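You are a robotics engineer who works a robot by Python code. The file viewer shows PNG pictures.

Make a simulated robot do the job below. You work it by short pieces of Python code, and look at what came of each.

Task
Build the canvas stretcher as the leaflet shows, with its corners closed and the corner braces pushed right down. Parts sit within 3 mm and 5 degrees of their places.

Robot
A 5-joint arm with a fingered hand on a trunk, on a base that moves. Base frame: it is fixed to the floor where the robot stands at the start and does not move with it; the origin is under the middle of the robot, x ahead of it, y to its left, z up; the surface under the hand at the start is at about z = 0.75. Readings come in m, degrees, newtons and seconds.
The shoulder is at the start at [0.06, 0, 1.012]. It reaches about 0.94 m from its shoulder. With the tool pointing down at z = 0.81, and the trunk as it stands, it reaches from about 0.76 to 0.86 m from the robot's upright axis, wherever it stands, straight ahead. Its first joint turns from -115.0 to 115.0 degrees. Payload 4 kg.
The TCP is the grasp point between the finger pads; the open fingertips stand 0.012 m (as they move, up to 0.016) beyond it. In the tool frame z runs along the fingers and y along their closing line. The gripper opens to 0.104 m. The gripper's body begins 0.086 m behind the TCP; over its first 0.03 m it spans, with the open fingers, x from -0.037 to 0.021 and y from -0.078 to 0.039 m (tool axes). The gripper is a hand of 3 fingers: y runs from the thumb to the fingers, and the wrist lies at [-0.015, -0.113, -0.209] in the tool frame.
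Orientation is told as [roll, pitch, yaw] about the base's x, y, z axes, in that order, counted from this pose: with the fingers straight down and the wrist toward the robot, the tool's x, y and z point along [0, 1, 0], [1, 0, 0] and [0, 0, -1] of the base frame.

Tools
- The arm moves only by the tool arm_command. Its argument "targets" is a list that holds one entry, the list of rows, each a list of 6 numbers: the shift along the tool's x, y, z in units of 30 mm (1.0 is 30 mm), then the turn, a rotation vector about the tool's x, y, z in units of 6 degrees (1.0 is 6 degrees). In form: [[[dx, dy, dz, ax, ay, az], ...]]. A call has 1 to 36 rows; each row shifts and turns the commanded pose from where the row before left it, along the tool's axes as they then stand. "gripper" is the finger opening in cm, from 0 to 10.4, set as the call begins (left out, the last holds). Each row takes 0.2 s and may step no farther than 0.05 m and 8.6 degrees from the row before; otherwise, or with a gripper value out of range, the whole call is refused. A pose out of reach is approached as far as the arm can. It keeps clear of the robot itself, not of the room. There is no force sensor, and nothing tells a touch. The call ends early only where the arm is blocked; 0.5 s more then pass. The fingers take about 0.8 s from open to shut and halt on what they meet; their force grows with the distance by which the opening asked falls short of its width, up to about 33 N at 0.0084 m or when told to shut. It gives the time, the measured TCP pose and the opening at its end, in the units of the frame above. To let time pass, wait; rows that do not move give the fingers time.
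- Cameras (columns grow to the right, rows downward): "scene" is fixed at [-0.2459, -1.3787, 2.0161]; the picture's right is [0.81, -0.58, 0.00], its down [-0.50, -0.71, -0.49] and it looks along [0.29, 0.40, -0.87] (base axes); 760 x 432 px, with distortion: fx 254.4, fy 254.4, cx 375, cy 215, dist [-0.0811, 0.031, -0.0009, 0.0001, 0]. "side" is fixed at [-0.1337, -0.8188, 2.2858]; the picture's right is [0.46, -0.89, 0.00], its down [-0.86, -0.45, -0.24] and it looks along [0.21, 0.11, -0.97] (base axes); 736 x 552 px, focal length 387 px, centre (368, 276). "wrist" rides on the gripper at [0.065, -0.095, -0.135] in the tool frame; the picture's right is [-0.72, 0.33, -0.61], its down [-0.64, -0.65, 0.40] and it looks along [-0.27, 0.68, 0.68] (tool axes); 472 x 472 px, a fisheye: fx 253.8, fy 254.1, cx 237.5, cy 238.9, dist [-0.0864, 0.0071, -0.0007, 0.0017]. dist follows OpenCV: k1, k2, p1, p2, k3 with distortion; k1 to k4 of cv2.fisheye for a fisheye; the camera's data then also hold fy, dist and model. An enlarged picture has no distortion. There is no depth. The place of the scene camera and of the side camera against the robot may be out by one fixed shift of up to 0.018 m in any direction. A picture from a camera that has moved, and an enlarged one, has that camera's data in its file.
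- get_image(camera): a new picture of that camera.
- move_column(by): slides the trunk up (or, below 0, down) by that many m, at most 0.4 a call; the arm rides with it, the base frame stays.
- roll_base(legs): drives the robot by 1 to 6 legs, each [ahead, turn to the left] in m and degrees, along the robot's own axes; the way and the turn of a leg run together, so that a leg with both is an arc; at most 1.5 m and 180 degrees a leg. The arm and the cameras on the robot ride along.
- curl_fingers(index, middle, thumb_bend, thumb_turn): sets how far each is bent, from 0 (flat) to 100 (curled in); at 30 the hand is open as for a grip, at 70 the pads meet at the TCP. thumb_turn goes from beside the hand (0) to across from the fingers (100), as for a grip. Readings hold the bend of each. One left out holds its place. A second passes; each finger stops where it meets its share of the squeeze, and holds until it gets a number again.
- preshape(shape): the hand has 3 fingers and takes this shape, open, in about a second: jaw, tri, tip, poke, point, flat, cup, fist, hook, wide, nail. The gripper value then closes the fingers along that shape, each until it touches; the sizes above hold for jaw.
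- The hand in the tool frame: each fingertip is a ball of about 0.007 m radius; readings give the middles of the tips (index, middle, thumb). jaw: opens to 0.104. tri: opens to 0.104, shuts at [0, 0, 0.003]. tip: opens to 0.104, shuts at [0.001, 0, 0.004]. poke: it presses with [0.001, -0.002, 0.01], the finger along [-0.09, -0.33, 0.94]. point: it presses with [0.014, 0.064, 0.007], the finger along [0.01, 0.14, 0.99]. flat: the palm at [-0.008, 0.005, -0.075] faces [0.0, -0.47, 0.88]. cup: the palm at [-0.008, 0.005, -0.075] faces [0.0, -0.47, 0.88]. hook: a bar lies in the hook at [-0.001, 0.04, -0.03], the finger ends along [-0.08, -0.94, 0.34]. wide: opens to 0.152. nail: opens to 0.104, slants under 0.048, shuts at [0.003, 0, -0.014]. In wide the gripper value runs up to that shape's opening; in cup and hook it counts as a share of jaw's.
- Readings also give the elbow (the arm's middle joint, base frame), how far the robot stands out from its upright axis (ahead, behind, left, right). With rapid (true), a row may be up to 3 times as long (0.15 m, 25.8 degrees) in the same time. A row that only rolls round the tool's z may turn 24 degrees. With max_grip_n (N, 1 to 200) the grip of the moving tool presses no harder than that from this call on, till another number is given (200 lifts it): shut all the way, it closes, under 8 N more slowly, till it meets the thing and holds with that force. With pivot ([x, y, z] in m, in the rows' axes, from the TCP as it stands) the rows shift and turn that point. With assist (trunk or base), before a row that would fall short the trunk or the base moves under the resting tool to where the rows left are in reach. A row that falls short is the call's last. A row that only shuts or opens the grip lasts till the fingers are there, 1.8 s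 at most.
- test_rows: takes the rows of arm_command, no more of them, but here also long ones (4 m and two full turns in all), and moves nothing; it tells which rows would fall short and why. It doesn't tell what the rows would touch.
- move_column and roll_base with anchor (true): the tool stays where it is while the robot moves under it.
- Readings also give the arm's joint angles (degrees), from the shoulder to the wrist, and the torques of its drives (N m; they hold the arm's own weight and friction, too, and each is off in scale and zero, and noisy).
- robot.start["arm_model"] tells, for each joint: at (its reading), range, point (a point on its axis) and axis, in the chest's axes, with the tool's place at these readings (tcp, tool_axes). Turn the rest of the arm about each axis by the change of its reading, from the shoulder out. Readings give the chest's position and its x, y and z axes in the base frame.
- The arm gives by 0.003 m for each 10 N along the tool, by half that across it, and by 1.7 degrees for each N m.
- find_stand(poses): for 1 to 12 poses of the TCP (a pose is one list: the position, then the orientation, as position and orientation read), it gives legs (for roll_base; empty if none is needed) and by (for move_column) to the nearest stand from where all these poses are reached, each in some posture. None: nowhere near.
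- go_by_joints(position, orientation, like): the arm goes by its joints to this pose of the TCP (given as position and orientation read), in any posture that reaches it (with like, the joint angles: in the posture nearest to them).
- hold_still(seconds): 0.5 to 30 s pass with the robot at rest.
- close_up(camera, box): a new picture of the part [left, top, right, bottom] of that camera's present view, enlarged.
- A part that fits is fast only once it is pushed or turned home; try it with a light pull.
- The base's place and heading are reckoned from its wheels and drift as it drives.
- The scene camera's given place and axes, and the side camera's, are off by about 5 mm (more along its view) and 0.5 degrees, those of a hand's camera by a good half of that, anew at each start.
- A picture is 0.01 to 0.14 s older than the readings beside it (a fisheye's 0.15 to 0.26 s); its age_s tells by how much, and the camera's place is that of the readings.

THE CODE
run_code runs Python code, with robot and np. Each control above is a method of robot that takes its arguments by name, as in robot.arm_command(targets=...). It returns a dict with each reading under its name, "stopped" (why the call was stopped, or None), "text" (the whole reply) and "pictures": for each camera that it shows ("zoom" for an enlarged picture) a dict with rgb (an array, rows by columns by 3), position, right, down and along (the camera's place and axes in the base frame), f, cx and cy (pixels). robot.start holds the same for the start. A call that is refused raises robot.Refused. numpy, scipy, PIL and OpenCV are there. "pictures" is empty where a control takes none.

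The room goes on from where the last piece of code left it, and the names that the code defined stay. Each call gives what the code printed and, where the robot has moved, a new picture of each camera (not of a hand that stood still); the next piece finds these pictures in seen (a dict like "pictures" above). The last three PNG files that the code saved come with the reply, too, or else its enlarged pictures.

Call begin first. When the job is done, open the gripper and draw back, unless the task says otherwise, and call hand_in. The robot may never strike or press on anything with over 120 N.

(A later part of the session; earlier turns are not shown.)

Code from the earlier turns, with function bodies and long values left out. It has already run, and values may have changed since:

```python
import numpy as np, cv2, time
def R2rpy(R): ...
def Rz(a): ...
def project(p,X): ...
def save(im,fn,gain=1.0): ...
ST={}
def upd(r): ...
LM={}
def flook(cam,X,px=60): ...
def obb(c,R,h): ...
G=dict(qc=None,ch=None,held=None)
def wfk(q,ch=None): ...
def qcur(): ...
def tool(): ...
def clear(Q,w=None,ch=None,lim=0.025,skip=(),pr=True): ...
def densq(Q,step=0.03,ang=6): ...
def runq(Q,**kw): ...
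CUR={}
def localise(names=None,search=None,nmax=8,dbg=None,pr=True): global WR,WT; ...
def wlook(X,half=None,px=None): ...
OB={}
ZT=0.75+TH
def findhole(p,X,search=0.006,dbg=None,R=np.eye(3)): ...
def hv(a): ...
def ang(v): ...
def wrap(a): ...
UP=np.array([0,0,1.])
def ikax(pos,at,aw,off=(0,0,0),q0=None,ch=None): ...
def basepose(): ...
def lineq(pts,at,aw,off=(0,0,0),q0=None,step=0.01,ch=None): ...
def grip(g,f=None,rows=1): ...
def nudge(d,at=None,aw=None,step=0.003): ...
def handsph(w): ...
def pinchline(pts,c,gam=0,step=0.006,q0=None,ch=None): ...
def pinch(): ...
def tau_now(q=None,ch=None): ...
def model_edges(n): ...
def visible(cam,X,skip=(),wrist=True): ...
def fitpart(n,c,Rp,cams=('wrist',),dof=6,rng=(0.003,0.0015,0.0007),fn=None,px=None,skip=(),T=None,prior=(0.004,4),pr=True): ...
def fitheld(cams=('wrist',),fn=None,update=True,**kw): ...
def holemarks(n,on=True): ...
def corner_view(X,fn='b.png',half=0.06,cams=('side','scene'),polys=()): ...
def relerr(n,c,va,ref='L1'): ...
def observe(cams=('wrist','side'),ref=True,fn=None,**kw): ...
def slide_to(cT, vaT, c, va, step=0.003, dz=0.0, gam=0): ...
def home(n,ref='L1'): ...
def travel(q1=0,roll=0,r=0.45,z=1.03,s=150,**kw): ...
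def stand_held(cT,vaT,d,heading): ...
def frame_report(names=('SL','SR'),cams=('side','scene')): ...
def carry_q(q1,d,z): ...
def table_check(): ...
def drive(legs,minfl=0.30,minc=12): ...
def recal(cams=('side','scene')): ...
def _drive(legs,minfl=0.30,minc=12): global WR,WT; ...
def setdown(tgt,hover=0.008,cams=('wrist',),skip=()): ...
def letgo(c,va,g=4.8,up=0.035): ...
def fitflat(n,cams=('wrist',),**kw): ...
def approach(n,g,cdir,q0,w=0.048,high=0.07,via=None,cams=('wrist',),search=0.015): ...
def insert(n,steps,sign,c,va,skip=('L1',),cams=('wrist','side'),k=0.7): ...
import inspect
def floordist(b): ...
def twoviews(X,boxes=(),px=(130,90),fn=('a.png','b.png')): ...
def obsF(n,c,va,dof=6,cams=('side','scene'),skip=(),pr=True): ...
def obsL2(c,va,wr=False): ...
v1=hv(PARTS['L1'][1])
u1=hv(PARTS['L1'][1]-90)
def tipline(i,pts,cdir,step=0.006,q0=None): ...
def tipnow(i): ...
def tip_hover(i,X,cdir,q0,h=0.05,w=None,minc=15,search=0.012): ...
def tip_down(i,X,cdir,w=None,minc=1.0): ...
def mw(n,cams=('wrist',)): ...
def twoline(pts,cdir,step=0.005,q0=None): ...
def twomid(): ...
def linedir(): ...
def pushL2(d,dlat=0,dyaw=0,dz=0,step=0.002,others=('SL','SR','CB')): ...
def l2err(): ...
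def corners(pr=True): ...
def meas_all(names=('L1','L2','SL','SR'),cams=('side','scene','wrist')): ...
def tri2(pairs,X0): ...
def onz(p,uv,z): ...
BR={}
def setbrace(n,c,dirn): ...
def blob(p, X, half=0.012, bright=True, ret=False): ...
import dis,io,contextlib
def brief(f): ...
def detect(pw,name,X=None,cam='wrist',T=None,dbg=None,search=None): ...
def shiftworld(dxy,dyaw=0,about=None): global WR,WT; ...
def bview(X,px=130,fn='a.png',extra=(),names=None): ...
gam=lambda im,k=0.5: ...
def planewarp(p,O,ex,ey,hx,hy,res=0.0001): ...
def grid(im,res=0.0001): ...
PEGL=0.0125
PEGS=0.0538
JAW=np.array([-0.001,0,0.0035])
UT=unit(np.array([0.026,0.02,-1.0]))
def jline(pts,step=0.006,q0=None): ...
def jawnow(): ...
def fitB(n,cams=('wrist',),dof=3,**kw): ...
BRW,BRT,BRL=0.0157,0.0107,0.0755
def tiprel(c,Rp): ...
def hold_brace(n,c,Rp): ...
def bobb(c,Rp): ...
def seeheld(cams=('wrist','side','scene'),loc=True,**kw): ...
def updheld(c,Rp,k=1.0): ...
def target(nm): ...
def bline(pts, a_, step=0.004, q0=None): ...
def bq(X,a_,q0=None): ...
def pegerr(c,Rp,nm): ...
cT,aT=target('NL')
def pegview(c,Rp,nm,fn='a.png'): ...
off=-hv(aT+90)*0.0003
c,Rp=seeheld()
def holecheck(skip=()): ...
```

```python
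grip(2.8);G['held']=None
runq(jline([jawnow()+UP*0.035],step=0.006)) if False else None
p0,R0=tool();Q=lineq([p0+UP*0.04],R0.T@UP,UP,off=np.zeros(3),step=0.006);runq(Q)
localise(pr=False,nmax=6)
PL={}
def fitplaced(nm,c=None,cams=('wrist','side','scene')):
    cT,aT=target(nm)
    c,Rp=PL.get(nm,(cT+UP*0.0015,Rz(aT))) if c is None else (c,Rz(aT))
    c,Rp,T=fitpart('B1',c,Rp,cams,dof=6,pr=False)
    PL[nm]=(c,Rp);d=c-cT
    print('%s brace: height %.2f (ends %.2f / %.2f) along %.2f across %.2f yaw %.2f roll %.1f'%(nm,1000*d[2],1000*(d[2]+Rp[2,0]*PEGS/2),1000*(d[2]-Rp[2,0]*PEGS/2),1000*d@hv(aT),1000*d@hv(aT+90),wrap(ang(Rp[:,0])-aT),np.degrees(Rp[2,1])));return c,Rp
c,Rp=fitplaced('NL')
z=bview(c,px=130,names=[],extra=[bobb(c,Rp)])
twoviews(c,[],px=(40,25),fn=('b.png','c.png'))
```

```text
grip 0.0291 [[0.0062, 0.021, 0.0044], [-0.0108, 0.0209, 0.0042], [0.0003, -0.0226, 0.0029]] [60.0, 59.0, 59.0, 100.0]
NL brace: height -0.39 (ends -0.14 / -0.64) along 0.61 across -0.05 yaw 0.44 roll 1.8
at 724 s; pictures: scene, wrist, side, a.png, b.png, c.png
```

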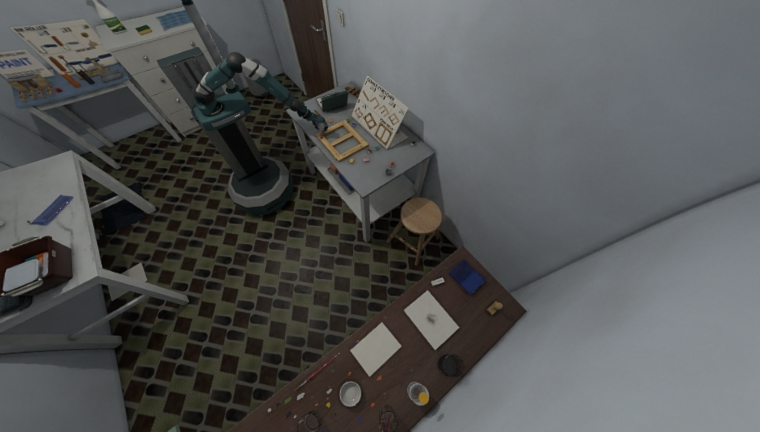

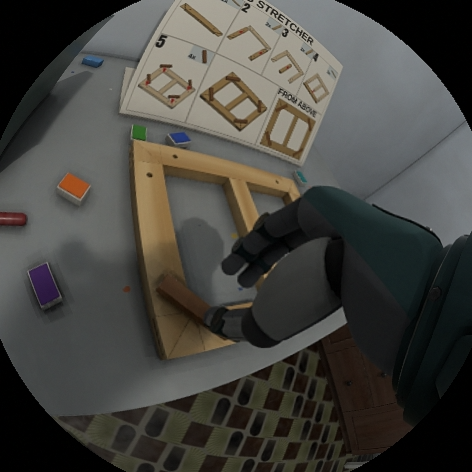

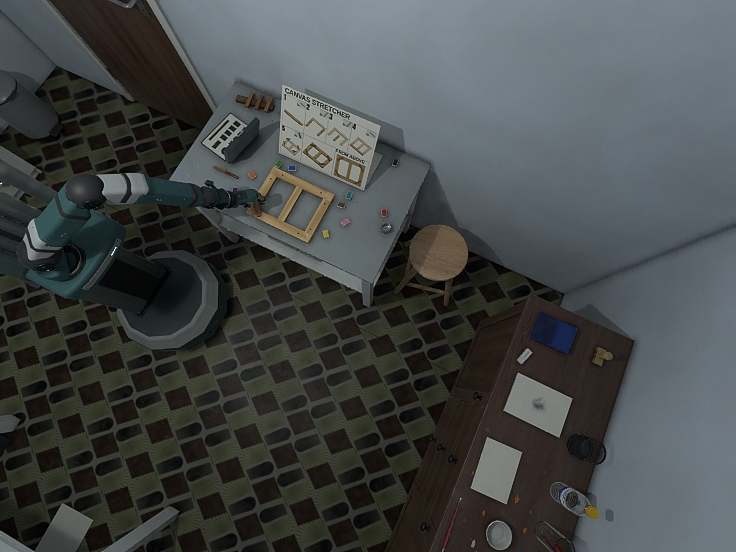

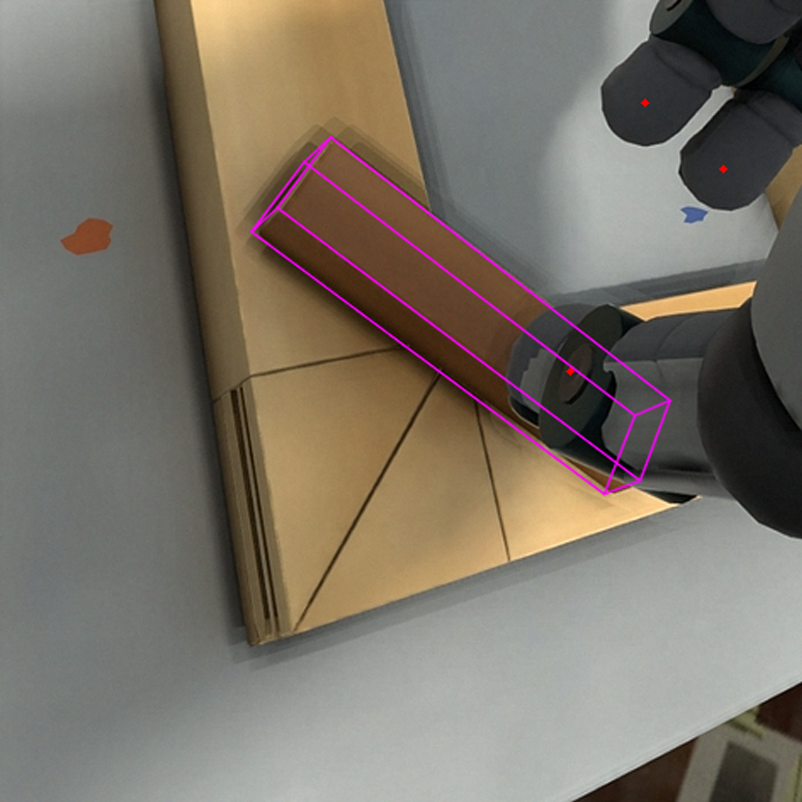

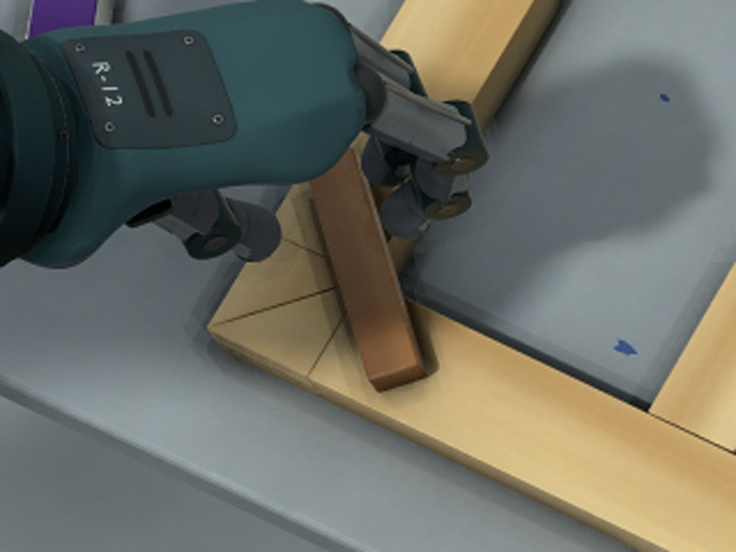

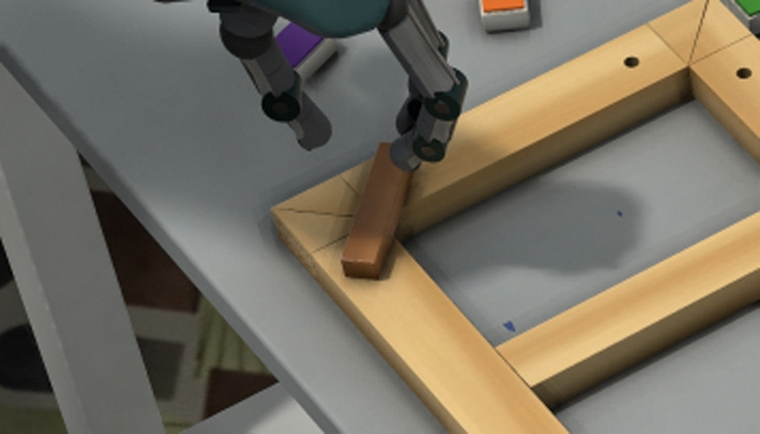

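```python
r=upd(robot.preshape(shape='poke'));print(ST['fingertips'],ST['bend'])
POKE=np.array([0.001,-0.002,0.010])
def pokenow(): p,R=tool();return p+R@POKE
def press(nm,over=0.004,dbg=False):
    c,Rp=PL[nm];up=tool()[1].T@UP
    for s in (1,-1):
        X=np.r_[(c+Rp[:,0]*s*0.025)[:2],ZT+BRT]
        runq(lineq([np.r_[pokenow()[:2],max(pokenow()[2],X[2]+0.012)],X+UP*0.012,X+UP*0.004],up,UP,off=POKE,step=0.006))
        localise(pr=False,nmax=5);e=X-pokenow();print(' poke off',np.round(e*1000,1))
        if np.linalg.norm(e[:2])>0.0015: nudge(np.r_[e[:2],0]);localise(pr=False,nmax=5)
        p0=pokenow();t0=np.array(ST['torques']) if 'torques' in ST else None
        runq(lineq([np.r_[p0[:2],X[2]-over]],up,UP,off=POKE,step=0.0015))
        localise(pr=False,nmax=5);print(' pressing: tip z vs top',round(1000*(CUR['p']+CUR['R']@POKE)[2]-1000*X[2],2),ST['fingertips'][0],None if t0 is None else np.round(np.array(ST['torques'])-t0,2))
        if dbg and s==1: bview(X,px=110,names=[],fn='a.png')
        runq(lineq([np.r_[p0[:2],X[2]+0.012]],up,UP,off=POKE,step=0.004))
    runq(lineq([pokenow()+UP*0.03],up,UP,off=POKE,step=0.008));localise(pr=False,nmax=5)
print([k for k in ST.keys()])
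print(pokenow());localise(pr=False,nmax=5)
z=bview(CUR['p'],px=220,names=[])
```

```text
[[0.001, 0.0048, 0.0057], [-0.0089, -0.0033, -0.0427], [0.0122, 0.0019, -0.0386]] [68.0, 90.0, 100.0, 91.0]
['stopped', 'text', 'clock', 'position', 'orientation', 'gripper_width', 'shape', 'bend', 'fingertips', 'joint angles', 'joint torques', 'elbow', 'trunk travel left (down, up)', 'robot x, y, heading', 'stands out', 'chest position', 'chest axes']
[ 0.2388 -0.0985  0.8123]
at 726 s; pictures: scene, wrist, side, a.png
```

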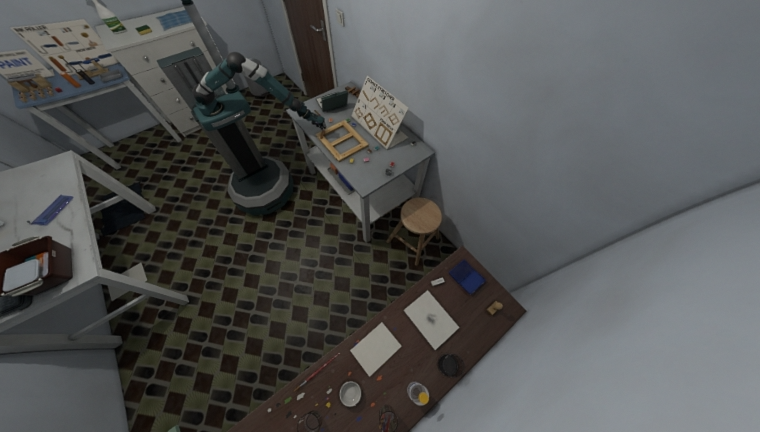

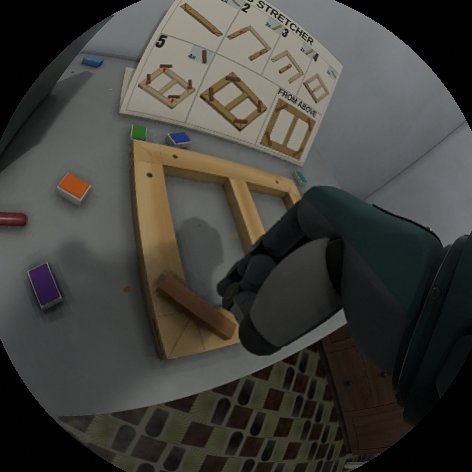

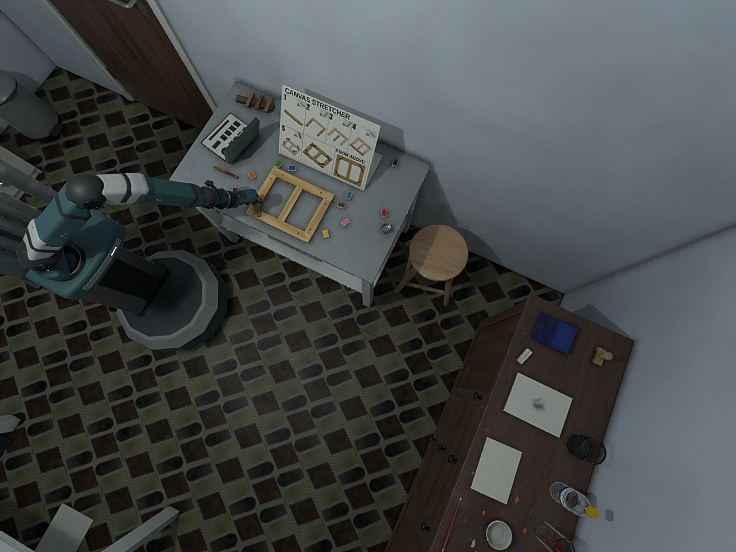

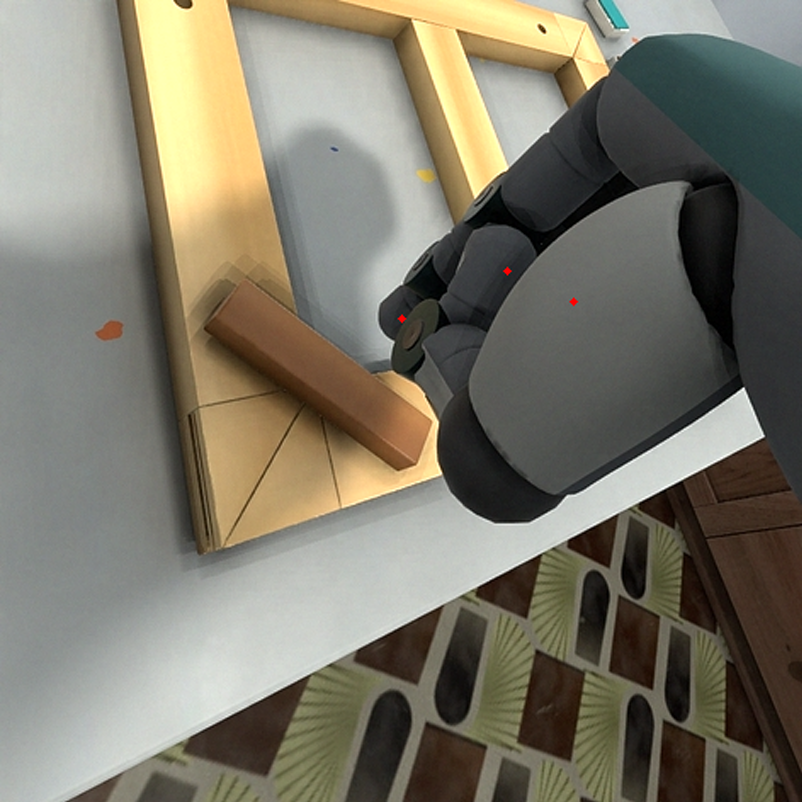

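```python
POKE=np.array([0.001,0.003,0.0122])
def press(nm,over=0.004,dbg=False):
    c,Rp=PL[nm];up=tool()[1].T@UP
    for s in (1,-1):
        X=np.r_[(c+Rp[:,0]*s*0.025)[:2],ZT+BRT]
        runq(lineq([X+UP*0.012,X+UP*0.004],up,UP,off=POKE,step=0.006))
        localise(pr=False,nmax=5);e=X-pokenow();print(' poke off',np.round(e*1000,1))
        if np.linalg.norm(e[:2])>0.002: nudge(np.r_[e[:2],0]);localise(pr=False,nmax=5)
        p0=pokenow();t0=np.array(ST['joint torques'])
        runq(lineq([np.r_[p0[:2],X[2]-over]],up,UP,off=POKE,step=0.0015))
        pm=pokenow();upd(robot.hold_still(seconds=0.5))
        print(' pressing: read z vs top',round(1000*(G['ch'][0][2]*0+ST['position'][2]-POKE[2]-X[2]),2),ST['fingertips'][0],'torque change',np.round(np.array(ST['joint torques'])-t0,2))
        runq(lineq([np.r_[p0[:2],X[2]+0.012]],up,UP,off=POKE,step=0.004))
    runq(lineq([pokenow()+UP*0.03],up,UP,off=POKE,step=0.008));localise(pr=False,nmax=5)
c,Rp=fitplaced('NL');holecheck()
press('NL')
c,Rp=fitplaced('NL');holecheck()
z=bview(c,px=130,names=[],extra=[bobb(c,Rp)])
```

```text
NL brace: height -0.27 (ends -0.52 / -0.03) along -0.36 across -0.10 yaw 0.86 roll 2.2
holes moved (right,away): {'hL10': (-0.01, 0.07), 'hL11': (0.14, 0.09), 'hSL1': (0.08, 0.18), 'hSR0': (0.14, 0.26), 'hSR1': (0.32, -0.04), 'hL20': (0.68, -0.26)}
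 poke off [-1.  -0.6 -5.6]
 pressing: read z vs top -2.5 [0.0016, -0.0027, 0.0023] torque change [-0.67  5.09  0.2   2.08  0.02  0.98 -0.04]
 poke off [ 0.1 -0.5 -2.4]
 pressing: read z vs top -1.0 [0.0021, -0.0011, 0.0021] torque change [-0.23  2.49 -0.16  2.38  0.04  0.6   0.  ]
NL brace: height -0.16 (ends -0.07 / -0.26) along -0.12 across 0.54 yaw 0.90 roll 1.9
holes moved (right,away): {'hL10': (-0.0, 0.08), 'hL11': (0.14, 0.09), 'hSL1': (-0.32, -0.17), 'hSR0': (0.15, 0.26), 'hSR1': (0.33, -0.04), 'hL20': (0.7, -0.21)}
at 740 s; pictures: scene, wrist, side, a.png
```

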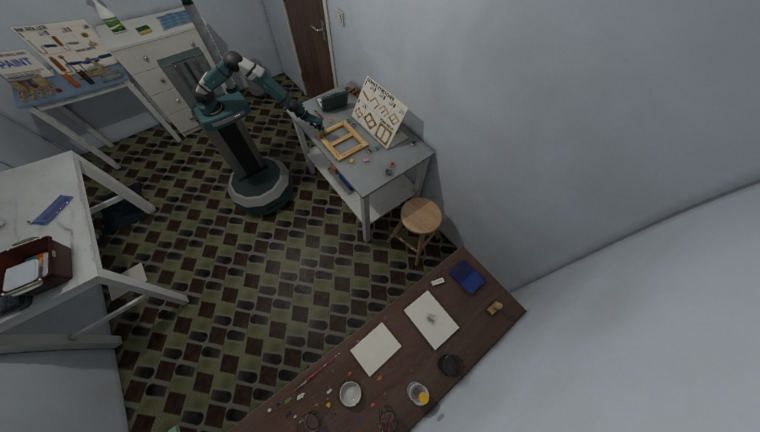

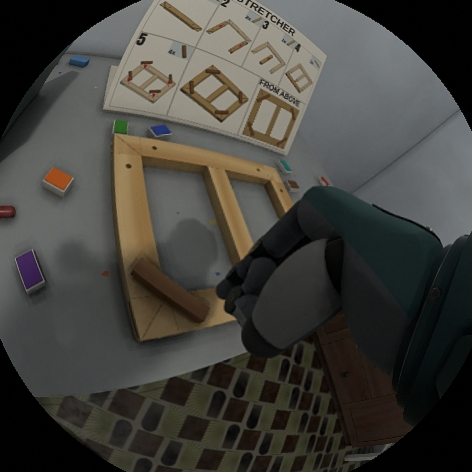

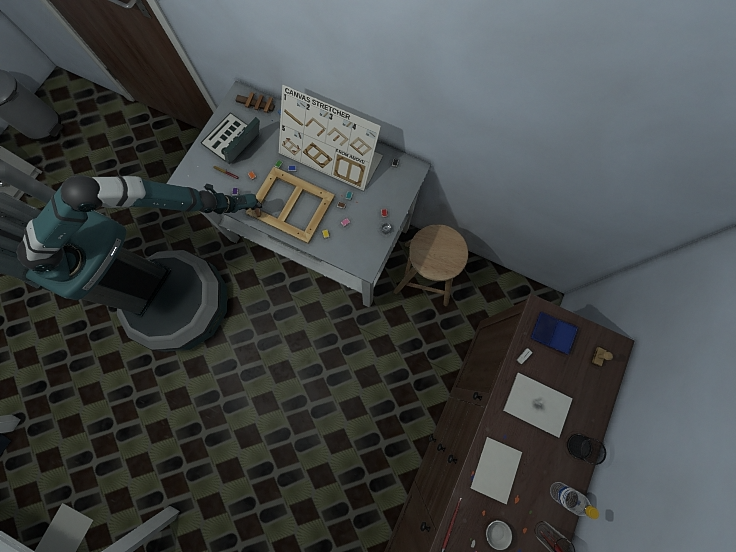

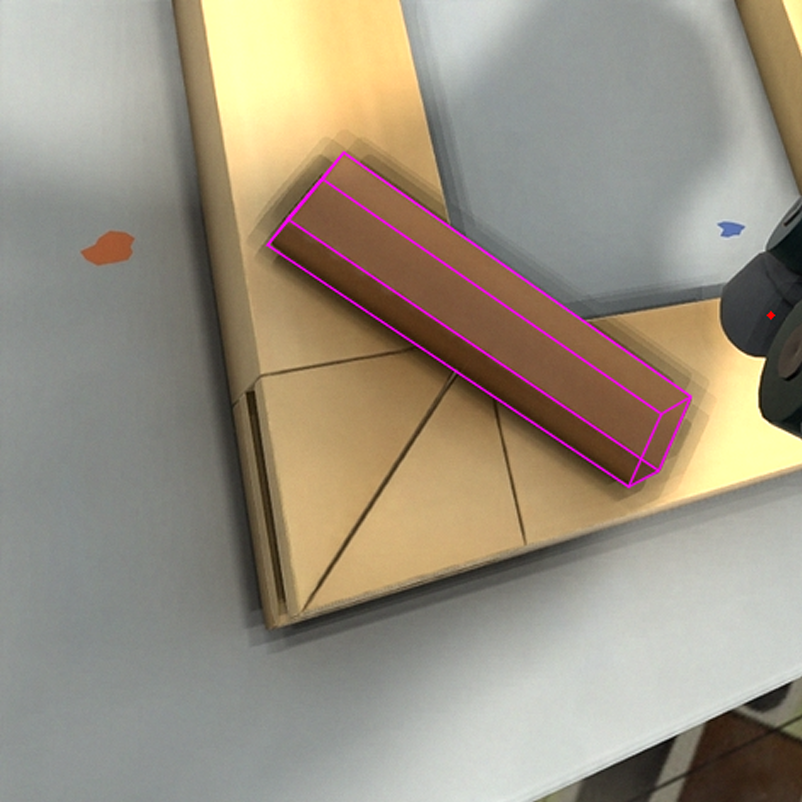

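```python
CH_={'FL':('hL10','hSL1'),'FR':('hL11','hSR0'),'NL':('hL21','hSL0'),'NR':('hL20','hSR1')}
def corners(pr=True):
    out={}
    for nm,(a,b) in CH_.items():
        out[nm]=(LM[a]['X'].copy(),LM[b]['X'].copy());d=out[nm][1]-out[nm][0]
        if pr and not LM[a].get('off'): print('  %s short bar out %.2f, long bar out %.2f, hole spacing %.2f'%(nm,1000*abs(d@u1)-37.9,1000*abs(d@v1)-38.0,1000*np.linalg.norm(d)))
    return out
def holeupdate():
    out={}
    for k,v in LM.items():
        if v['kind']=='hole' and not v.get('off'):
            got=[]
            for cam in ('side','scene'):
                o=findhole(flook(cam,v['X'],50),v['X'],0.004)
                if o['score']>0.6: got.append(o['X'])
            if got: X=np.mean(got,0);d=X-v['X'];v['X']=X;out[k]=(round(1000*float(d@u1),2),round(1000*float(d@v1),2),len(got))
    print('holes moved (right,away):',out);corners()
holeupdate()
OB['bNL']=bobb(*PL['NL'])
up=tool()[1].T@UP
runq(lineq([pokenow()+UP*0.05],up,UP,off=POKE,step=0.012))
upd(robot.preshape(shape='jaw'));grip(2.8,8)
def tocarry(q1,d=0.36,z=0.97):
    qa=carry_q(qcur()[0],d,z);qb=qa.copy();qb[0]=q1
    Q=densq([qcur(),qa,qb],step=0.028,ang=7);L=clear(Q,lim=0.04);assert not L or L[0][0]>8 or L[0][3]==0;runq(Q)
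tocarry(66)
def gorack(xs=0.325,ys=0.82):
    b=basepose();legs=[]
    if abs(wrap(b[2]+90))>0.7: legs.append([0,float(wrap(-90-b[2]))])
    legs+=[[float(b[1]-ys),0],[0,90],[float(xs-b[0]),0]];print(legs);drive(legs)
gorack()
print(basepose(),qcur())
localise()
z=bview(np.array([0.66,0.19,0.76]),px=200)
```

```text
holes moved (right,away): {'hL10': (0.0, 0.08, 2), 'hL11': (0.14, 0.09, 2), 'hSL1': (-0.33, -0.17, 2), 'hSR0': (0.15, 0.26, 2), 'hSR1': (0.32, -0.05, 2), 'hL20': (0.7, -0.21, 2)}
  FL short bar out 0.27, long bar out 0.60, hole spacing 54.28
  FR short bar out 0.27, long bar out -0.46, hole spacing 53.54
  NR short bar out -0.42, long bar out 0.09, hole spacing 53.44
grip 0.0269 [[0.0064, 0.0212, 0.0037], [-0.0114, 0.0207, 0.0038], [-0.0006, -0.0219, 0.0028]] [59.0, 60.0, 60.0, 100.0]
clear: []
[[0, -1.70621312432786], [-0.4837675010085422, 0], [0, 90], [0.6217263985480708, 0]]
end [0.325 0.82  0.   ] floor {} arm []
odometry [0.3277 0.8398 2.3798] taken [0.3264 0.8299 1.1899]
[0.3264 0.8299 1.1899] [ 65.8  12.8 128.6  -0.8   5. ]
LOCALISE: too few []
tool [0.6116 0.3996 0.968 ] [ -0.13   0.31 -27.62] model tilt err [-0.1   0.05 -0.03]
at 765 s; pictures: scene, wrist, side, a.png
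```

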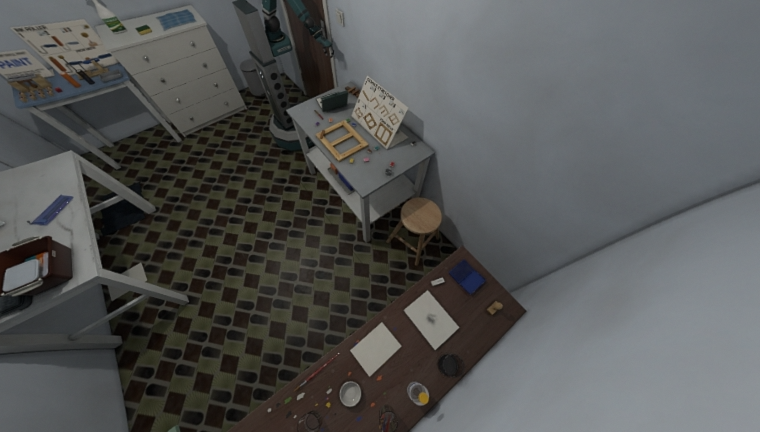

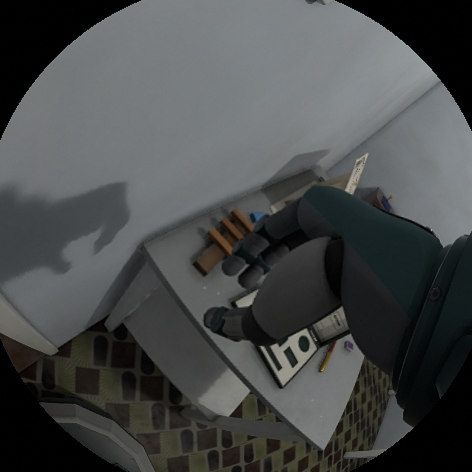

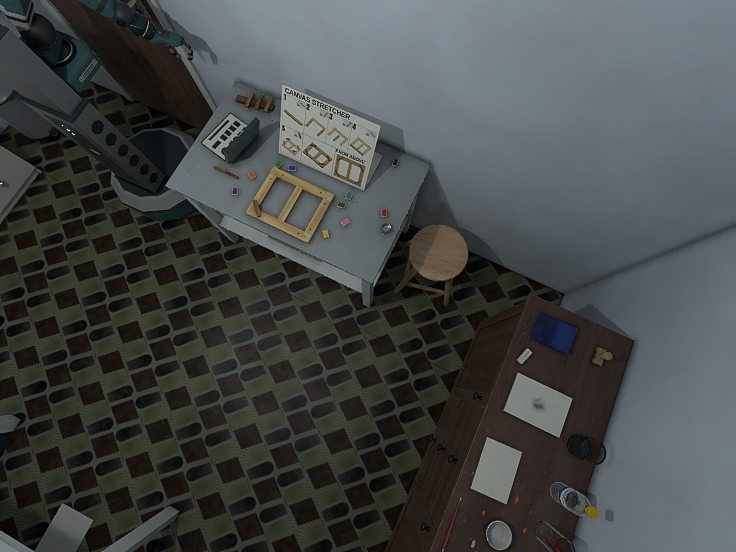

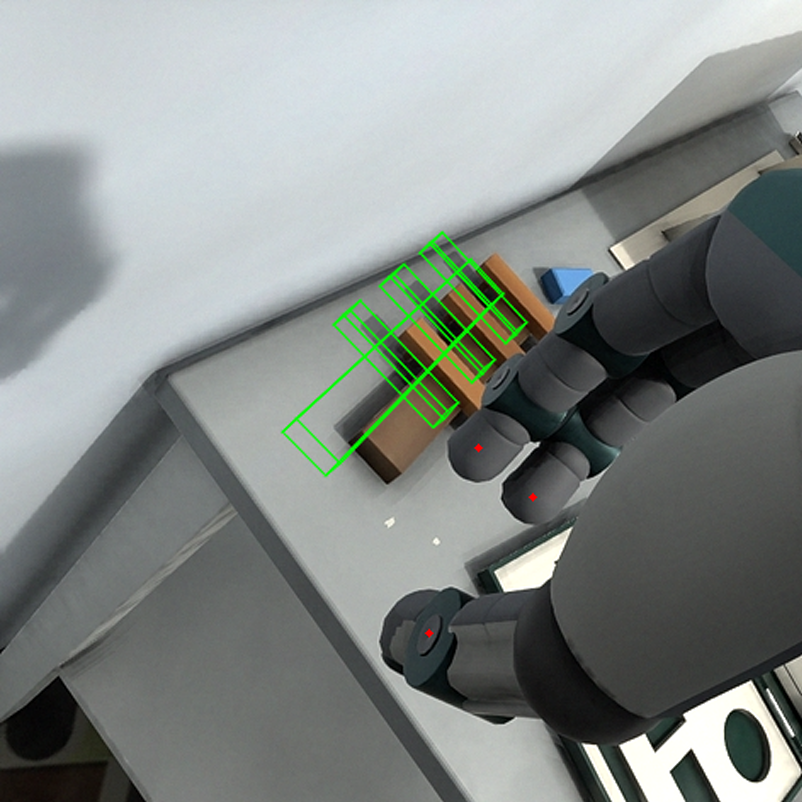

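```python
print(CUR['R'],R2rpy(CUR['R']),ST['orientation'],ST['joint angles'],tool()[1])
def rackfix(guess=None,rng=0.06):
    # find the pair of white spots in a top-down warp of the wrist picture and shift the world onto them
    X=(LM['w1']['X']+LM['w2']['X'])/2;p=wlook(X,px=130);res=0.0004;n=int(rng/res)
    im=planewarp(p,X,hv(0),hv(90),rng,rng,res).astype(np.float32);L=cv2.GaussianBlur(im.sum(2),(0,0),1.5)
    D=L-cv2.morphologyEx(L,cv2.MORPH_OPEN,cv2.getStructuringElement(cv2.MORPH_ELLIPSE,(21,21)));D=cv2.GaussianBlur(D,(0,0),2)
    ring=cv2.dilate(L,np.ones((1,1)));sd=np.sqrt(np.maximum(cv2.blur(L*L,(41,41))-cv2.blur(L,(41,41))**2,0));D=D/(sd+5)
    d=(LM['w1']['X']-LM['w2']['X'])/2/res;M=lambda s:cv2.warpAffine(D,np.float32([[1,0,-s*d[0]],[0,1,s*d[1]]]),D.shape[::-1])
    S=np.minimum(M(1),M(-1));k=np.unravel_index(S.argmax(),S.shape);off=np.array([(k[1]-n)*res,(n-k[0])*res,0]);print('spots found at',off,'score',S.max())
    shiftworld(-off);localise(pr=False);localise()
rackfix();print(basepose())
z=bview(np.array([0.66,0.19,0.76]),px=200)
```

```text
[[ 0.9294  0.3632  0.0651]
 [ 0.365  -0.9308 -0.0188]
 [ 0.0538  0.0413 -0.9977]] [ -0.1262   0.3067 -27.618 ] [3.2, -2.3, -64.3] [65.8, 12.8, 0.0, 128.6, 0.0, -0.8, 5.0] [[ 0.9294  0.3631  0.066 ]
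 [ 0.3649 -0.9309 -0.0171]
 [ 0.0552  0.0399 -0.9977]]
spots found at [-0.0212 -0.0264  0.    ] score 3.4705462
loc shift mm [-0.1  0.  -1. ] deg [ 0.08 -0.1   0.01] {'w1': 0.06, 'w2': 0.02, 'w3': 0.13, 'sb3': 0.17}
tool [0.6284 0.425  0.9669] [ -0.01   0.25 -25.93] model tilt err [-0.02 -0.05 -0.03]
[0.3322 0.8463 2.7927]
at 766 s; pictures: scene, wrist, side, a.png
```

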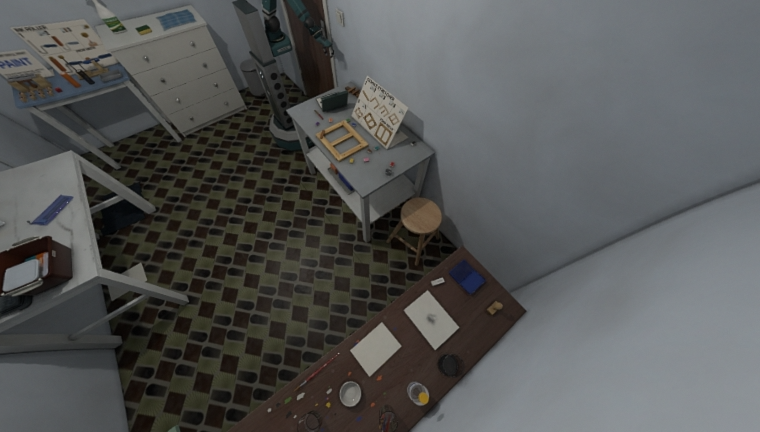

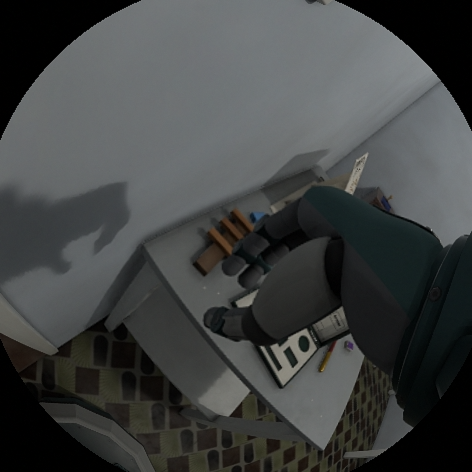

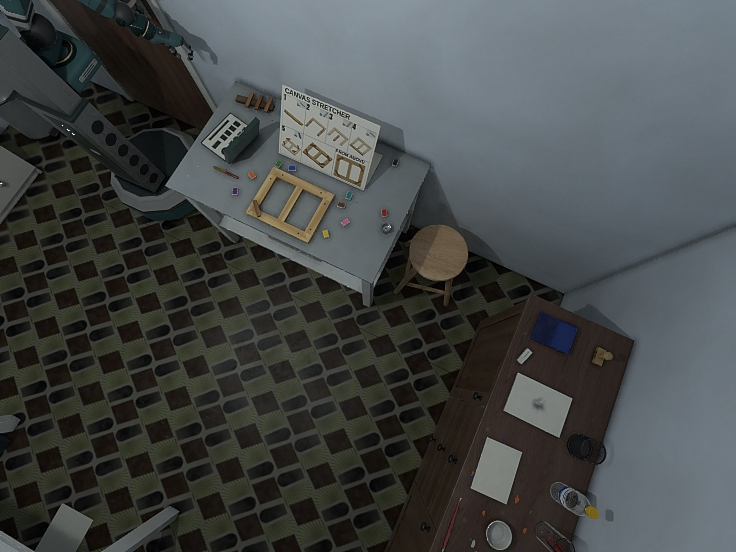

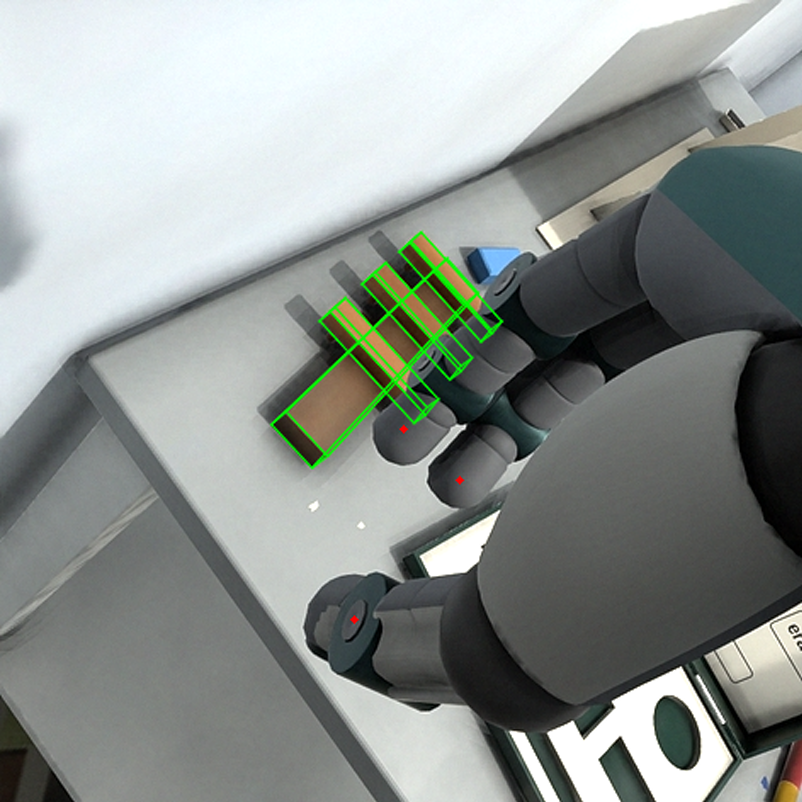

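```python
R0=np.array([[0,1,0],[1,0,0],[0,0,-1.]]);print(R2rpy(CUR['R']))
def gl(code):
    s=set(i.argval for i in dis.get_instructions(code) if i.opname=='LOAD_GLOBAL')
    for k in code.co_consts:
        if hasattr(k,'co_name'): s|=gl(k)
    return s
use={}
for k,f in list(globals().items()):
    if inspect.isfunction(f) and f.__globals__ is globals():
        for n in gl(f.__code__):
            if n in globals() and not inspect.isfunction(globals()[n]) and not inspect.ismodule(globals()[n]): use.setdefault(n,[]).append(k)
for n,v in use.items():
    x=globals()[n];print(n,v[:6],(np.shape(x) if isinstance(x,np.ndarray) else type(x).__name__))
save(np.zeros((8,8,3),np.uint8),'a.png')
```

```text
[  3.2126  -2.3321 -67.0068]
R0 ['rpy2R', 'R2rpy'] (3, 3)
Rot ['rpy2R', 'R2rpy', 'Rz', 'Rv', 'torows', 'pathq'] type
ACT ['fk', 'q5'] list
AM ['fk'] dict
_Rt ['fk'] (3, 3)
ST ['upd', 'pose', 'q5', 'chest', 'show', 'survey'] dict
robot ['goq', 'sendrows', 'wcam', 'tiles_for', 'survey', 'fixcam'] Robot
QHI ['ik', 'ikax', 'ikfull'] (5,)
QLO ['ik', 'ikax', 'ikfull'] (5,)
LM ['detect', 'survey', 'BA', 'f', 'localise', 'occluded'] dict
VIEWS ['survey'] list
AT ['f', 'localise', 'occluded'] (3, 3)
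CT ['f', 'localise', 'occluded'] (3,)
OB ['f', 'clear', 'occluded', 'setpart', 'view', 'hold_frame'] dict
FC ['fixcam', 'fzoom', 'flook', 'recal'] dict
FCP ['flook', 'fitpart', 'recal'] dict
CN ['handview', 'handsph'] (3,)
AN ['handsph'] (3, 3)
WT ['wch', 'camguess', 'localise', '_drive', 'shiftworld'] (3,)
G ['wch', 'qcur', 'body', 'runq', 'localise', 'column'] dict
WR ['wch', 'camguess', 'localise', '_drive', 'shiftworld'] (3, 3)
DT ['camguess'] (3,)
DR ['camguess'] (3, 3)
CUR ['localise', 'wlook', 'wtiles', 'view', 'tipsnow', 'measure'] dict
HR ['findhole', 'model_edges'] float
UP ['graspR', 'holes', 'partsph', 'heldline', 'table_check', 'recal'] (3,)
WP ['stand', 'ikfull'] (3,)
AX ['stand'] (3,)
FLOOR ['checklegs', 'floordist'] dict
SH ['setpart', 'partsph', 'heldobb', 'model_edges', 'relerr', 'insert'] float
PARTS ['setpart', 'holes', 'partsph', 'hold_frame', 'home', 'relerr'] dict
CH ['setpart', 'partsph', 'heldobb', 'model_edges', 'relerr'] float
BW ['setpart', 'partsph', 'heldobb', 'model_edges', 'pushL2'] float
TH ['setpart', 'holes', 'partsph', 'heldobb', 'model_edges'] float
LH ['setpart', 'partsph', 'heldobb', 'model_edges'] float
CW ['heldobb', 'model_edges'] float
PIN ['pinchline', 'pinch', 'slide_to', 'approach'] (3,)
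BRL ['model_edges', 'setbrace', 'bobb'] float
BRW ['model_edges', 'setbrace', 'bobb'] float
BRT ['model_edges', 'setbrace', 'hold_brace', 'bobb', 'press'] float
HANDMASK ['_detect0'] NoneType
ZT ['corner_view', 'press'] float
v1 ['pushL2', 'l2err', 'corners', 'meas_all', 'holecheck', 'holeupdate'] (3,)
u1 ['pushL2', 'l2err', 'corners', 'meas_all', 'holecheck', 'holeupdate'] (3,)
CH_ ['corners'] dict
BR ['setbrace', 'bview', 'fitB', 'hold_brace'] dict
JAW ['jline', 'jawnow'] (3,)
UT ['jline'] (3,)
PEGS ['hold_brace', 'pegerr', 'pegview', 'fitplaced'] float
PEGL ['pegerr', 'pegview'] float
PL ['fitplaced', 'press'] dict
POKE ['pokenow', 'press'] (3,)
at 766 s; pictures: a.png
```

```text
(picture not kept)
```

```python
def pick_approach(n):
    g=BR[n][0]+UP*0.009
    qh,ok=ikax(g+UP*0.04,UT,UP,off=JAW,q0=np.array([66,50,90,0,0.]));p,R=wfk(qh);print(qh,ok,'c',ang(R[:,1]));assert ok
    Q=densq([qcur(),qh],step=0.018,ang=5);L=clear(Q,lim=0.04);assert not L or L[0][0]>10
    runq(Q);localise()
    c,Rp=fitB(n,('wrist','side','scene'),3);setbrace(n,c,ang(Rp[:,0]))
    g=BR[n][0]+UP*0.009+hv(BR[n][1])*0.0008
    Q=jline([g+UP*0.015,g+UP*0.005],step=0.005);L=clear(Q,lim=0.012);assert not L or L[0][0]>1
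    runq(Q);localise(pr=False);c,Rp=fitB(n,('wrist','side'),3);return tiprel(c,Rp),c,Rp
T_,c,Rp=pick_approach('B2')
z=bview(c,px=150)
```

```text
[69.9155 57.884  77.4051  6.5423  2.4113] True c -69.05212710204805
clear: [(-2.1, 'door', 'cam', 7), (32.7, 'B2', 'thumb', 16), (33.5, 'B2', 'index', 16), (34.5, 'B2', 'middle', 16), (34.8, 'B3', 'middle', 16), (35.9, 'B3', 'index', 16)]
Traceback (most recent call last):
  File "code173", line 10, in <module>
    T_,c,Rp=pick_approach('B2')
            ~~~~~~~~~~~~~^^^^^^
  File "code173", line 4, in pick_approach
    Q=densq([qcur(),qh],step=0.018,ang=5);L=clear(Q,lim=0.04);assert not L or L[0][0]>10
                                                                     ^^^^^^^^^^^^^^^^^^^
AssertionError
at 766 s; pictures: none, as the robot has not moved
```

```python
ph=flook('scene',np.array([0.76,0.62,0.98]),90);pg=flook('side',np.array([0.76,0.55,0.95]),130)
for p_,fn in ((ph,'a.png'),(pg,'b.png')):
    im=gam(p_['rgb']).copy()
    for y in np.arange(0.3,1.0,0.1):
        for zz_ in (0.8,0.9,1.0,1.1,1.2):
            u,v_=project(p_,np.array([0.785-0.0314*y,y,zz_]))[0];cv2.circle(im,(int(u),int(v_)),2,(255,0,0),-1);cv2.putText(im,'%.1f,%.1f'%(y,zz_),(int(u)+2,int(v_)),0,0.35,(255,255,0),1)
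    u,v_=project(p_,CUR['cw']['position'])[0];cv2.circle(im,(int(u),int(v_)),5,(0,255,0),1)
    save(im,fn)
print(CUR['cw']['position'])
```

```text
[0.6446 0.5383 1.1017]
at 766 s; pictures: a.png, b.png
```

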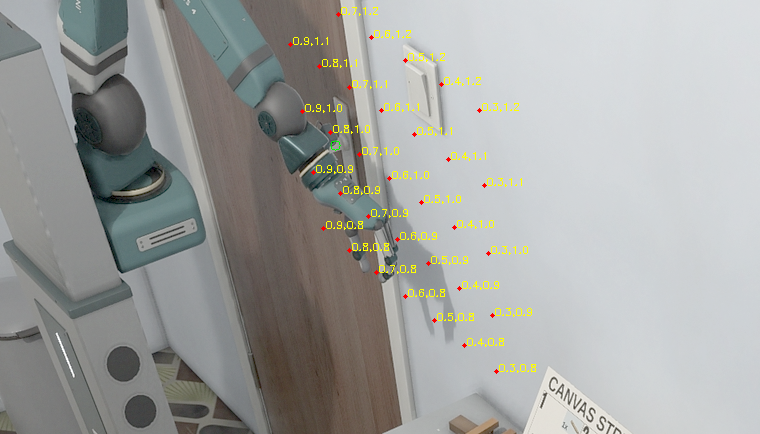

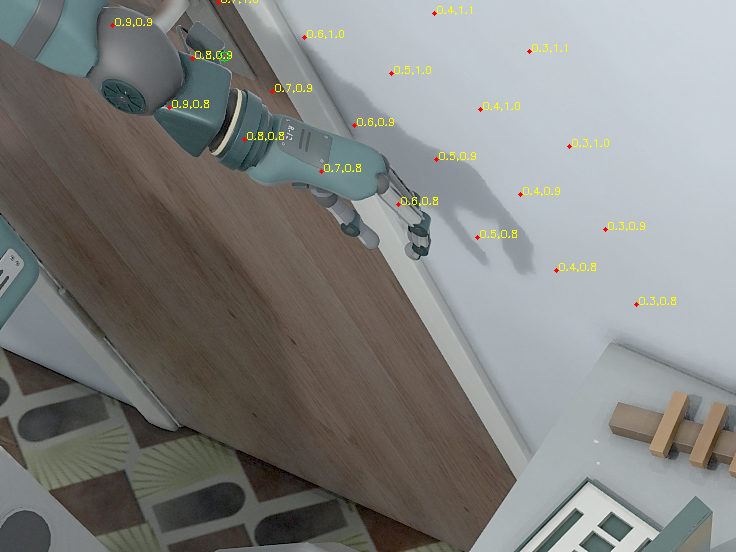

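```python
wx=lambda y:0.785-0.0314*y
OB['door']=obb(np.array([wx(1.05),1.05,1.0]),Rz(1.8),[0.025,0.47,1.0])
OB['handle']=obb(np.array([wx(0.82),0.82,1.0]),Rz(1.8),[0.085,0.11,0.11])
OB['switch']=obb(np.array([wx(0.46),0.46,1.165]),Rz(1.8),[0.02,0.055,0.06])
T_,c,Rp=pick_approach('B2')
z=bview(c,px=150)
```

```text
[69.9155 57.884  77.4051  6.5423  2.4113] True c -69.05212710204805
clear: [(32.7, 'B2', 'thumb', 16), (33.5, 'B2', 'index', 16), (34.5, 'B2', 'middle', 16), (34.8, 'B3', 'middle', 16), (35.9, 'B3', 'index', 16)]
loc shift mm [-0.7 -0.2 -1. ] deg [ 0.01 -0.02  0.12] {'w1': 0.01, 'w2': 0.02}
tool [0.6809 0.2089 0.8175] [  1.51  -1.1  -69.05] model tilt err [ 0.05 -0.01 -0.15]
fit B2 [0.6791 0.2089 0.7655] va 101.03 pitch(u down) 0.00 roll(v up) 0.00 n 406 inl 0.94
clear: [(4.9, 'B2', 'index', 8), (6.0, 'B2', 'thumb', 8), (6.1, 'rack', 'thumb', 8), (6.8, 'B3', 'middle', 8), (7.6, 'rack', 'index', 8), (7.7, 'B2', 'middle', 8), (7.7, 'rack', 'middle', 8), (11.2, 'B3', 'index', 8)]
fit B2 [0.6793 0.2088 0.7655] va 100.71 pitch(u down) 0.00 roll(v up) 0.00 n 201 inl 0.87
tips in brace frame (along, across, up): [[11.3, -18.9, 14.5], [-6.3, -21.6, 13.9], [-3.2, 22.3, 14.4]]
at 773 s; pictures: scene, wrist, side, a.png
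```

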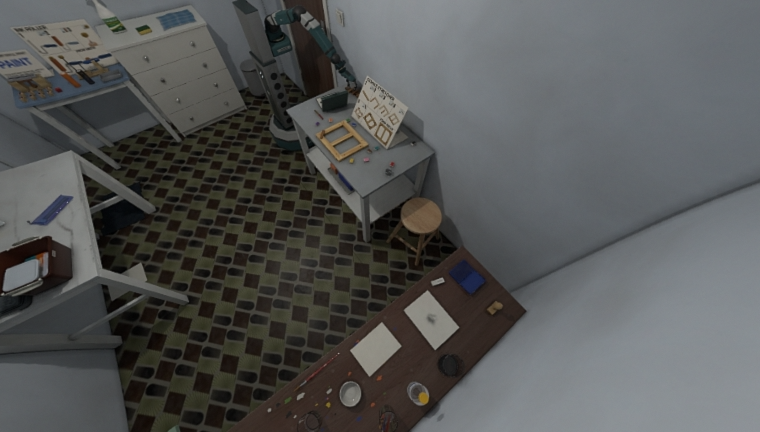

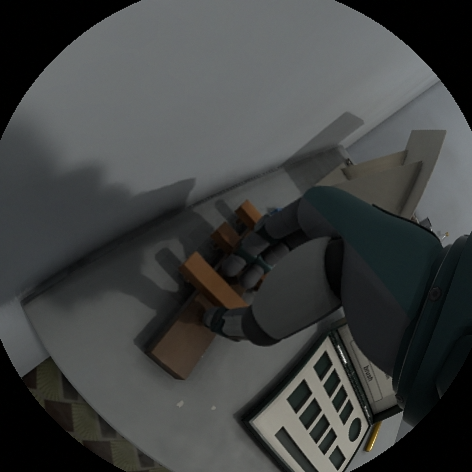

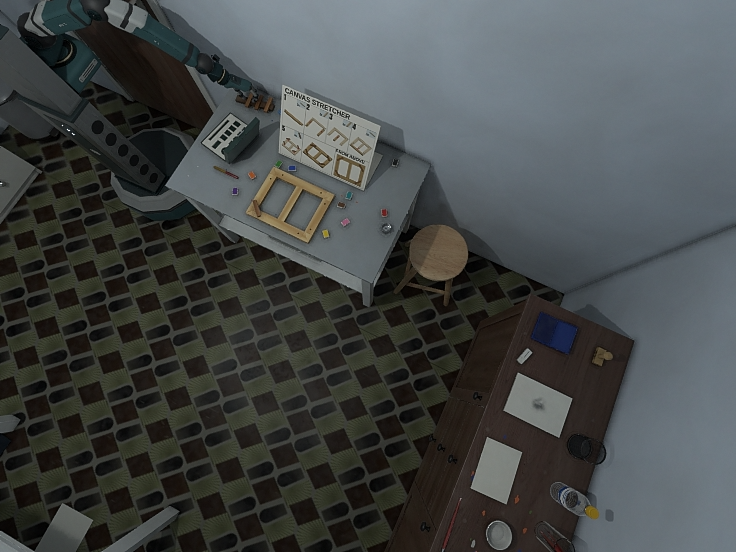

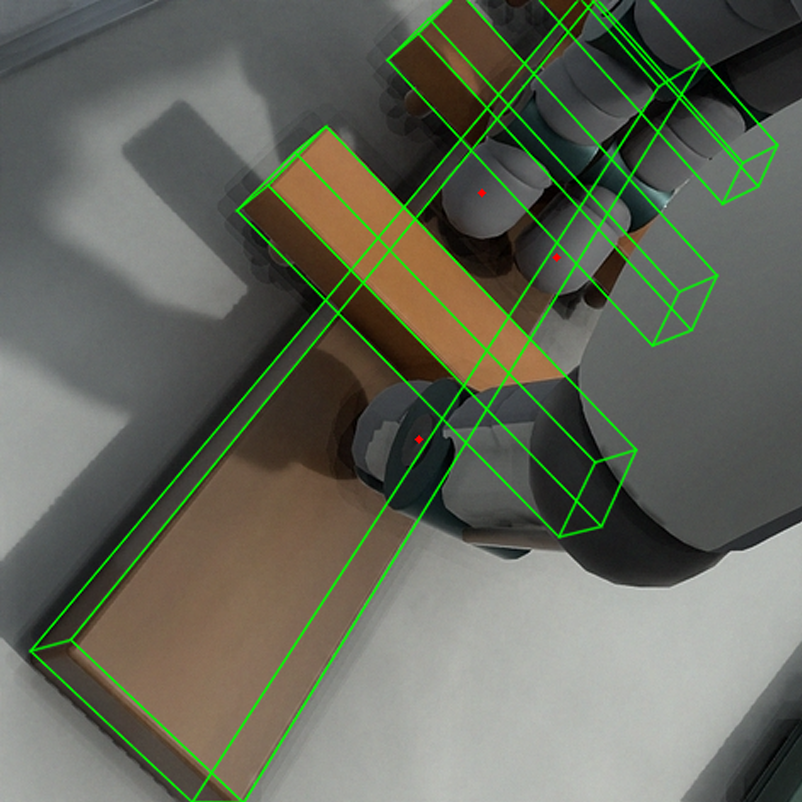

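```python
def pick_close(n,c,Rp,T_,zt=7.9,regrip=1):
    for k in range(2):
        dz=zt-T_[:,2].mean()
        if dz>-0.5: break
        nudge(np.array([0,0,dz/1000]));localise(pr=False);T_=tiprel(c,Rp);print('   torques',ST['joint torques'])
    for k in range(regrip+1):
        if k: grip(2.2)
        grip(0,7)
    localise(pr=False);a_=ang(tool()[1][:,1])+90
    c,Rp,T=fitpart(n,BR[n][0],Rz(a_-1.5),('wrist','side','scene'),dof=6,rng=(0.004,0.0015,0.0007));tiprel(c,Rp);print('skew in hand',wrap(ang(Rp[:,0])-a_))
    return c,Rp
print('   torques',ST['joint torques'])
c,Rp=pick_close('B2',c,Rp,T_)
z=bview(c,px=150,names=['B3','rack'],extra=[bobb(c,Rp)])
```

```text
torques [-0.23, -20.6, 0.54, -4.69, 0.18, -0.68, 0.08]
tips in brace frame (along, across, up): [[11.3, -19.0, 9.3], [-6.3, -21.6, 8.7], [-3.3, 22.2, 9.2]]
   torques [-0.43, -18.91, 0.26, -4.27, 0.16, -0.52, 0.05]
tips in brace frame (along, across, up): [[11.3, -18.9, 9.3], [-6.3, -21.6, 8.7], [-2.7, 21.9, 9.8]]
   torques [-0.36, -18.18, 0.4, -3.62, 0.27, -0.33, -0.07]
grip 0.0093 [[0.006, 0.009, 0.0038], [-0.0111, 0.01, 0.0044], [-0.0004, -0.0176, 0.0036]] [68.0, 68.0, 63.0, 100.0]
grip 0.0259 [[0.006, 0.019, 0.0055], [-0.0108, 0.0181, 0.0036], [0.0007, -0.0227, 0.003]] [61.0, 61.0, 58.0, 100.0]
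grip 0.0173 [[0.006, 0.0115, 0.0038], [-0.0115, 0.0139, 0.0035], [-0.0005, -0.0161, 0.0025]] [67.0, 65.0, 62.0, 100.0]
fit B2 [0.679  0.2104 0.7658] va 114.71 pitch(u down) -0.02 roll(v up) -0.62 n 259 inl 0.93
tips in brace frame (along, across, up): [[7.3, -12.3, 9.2], [-10.1, -13.8, 8.0], [2.1, 14.7, 9.3]]
skew in hand 3.8208735398846443
at 779 s; pictures: scene, wrist, side, a.png
```

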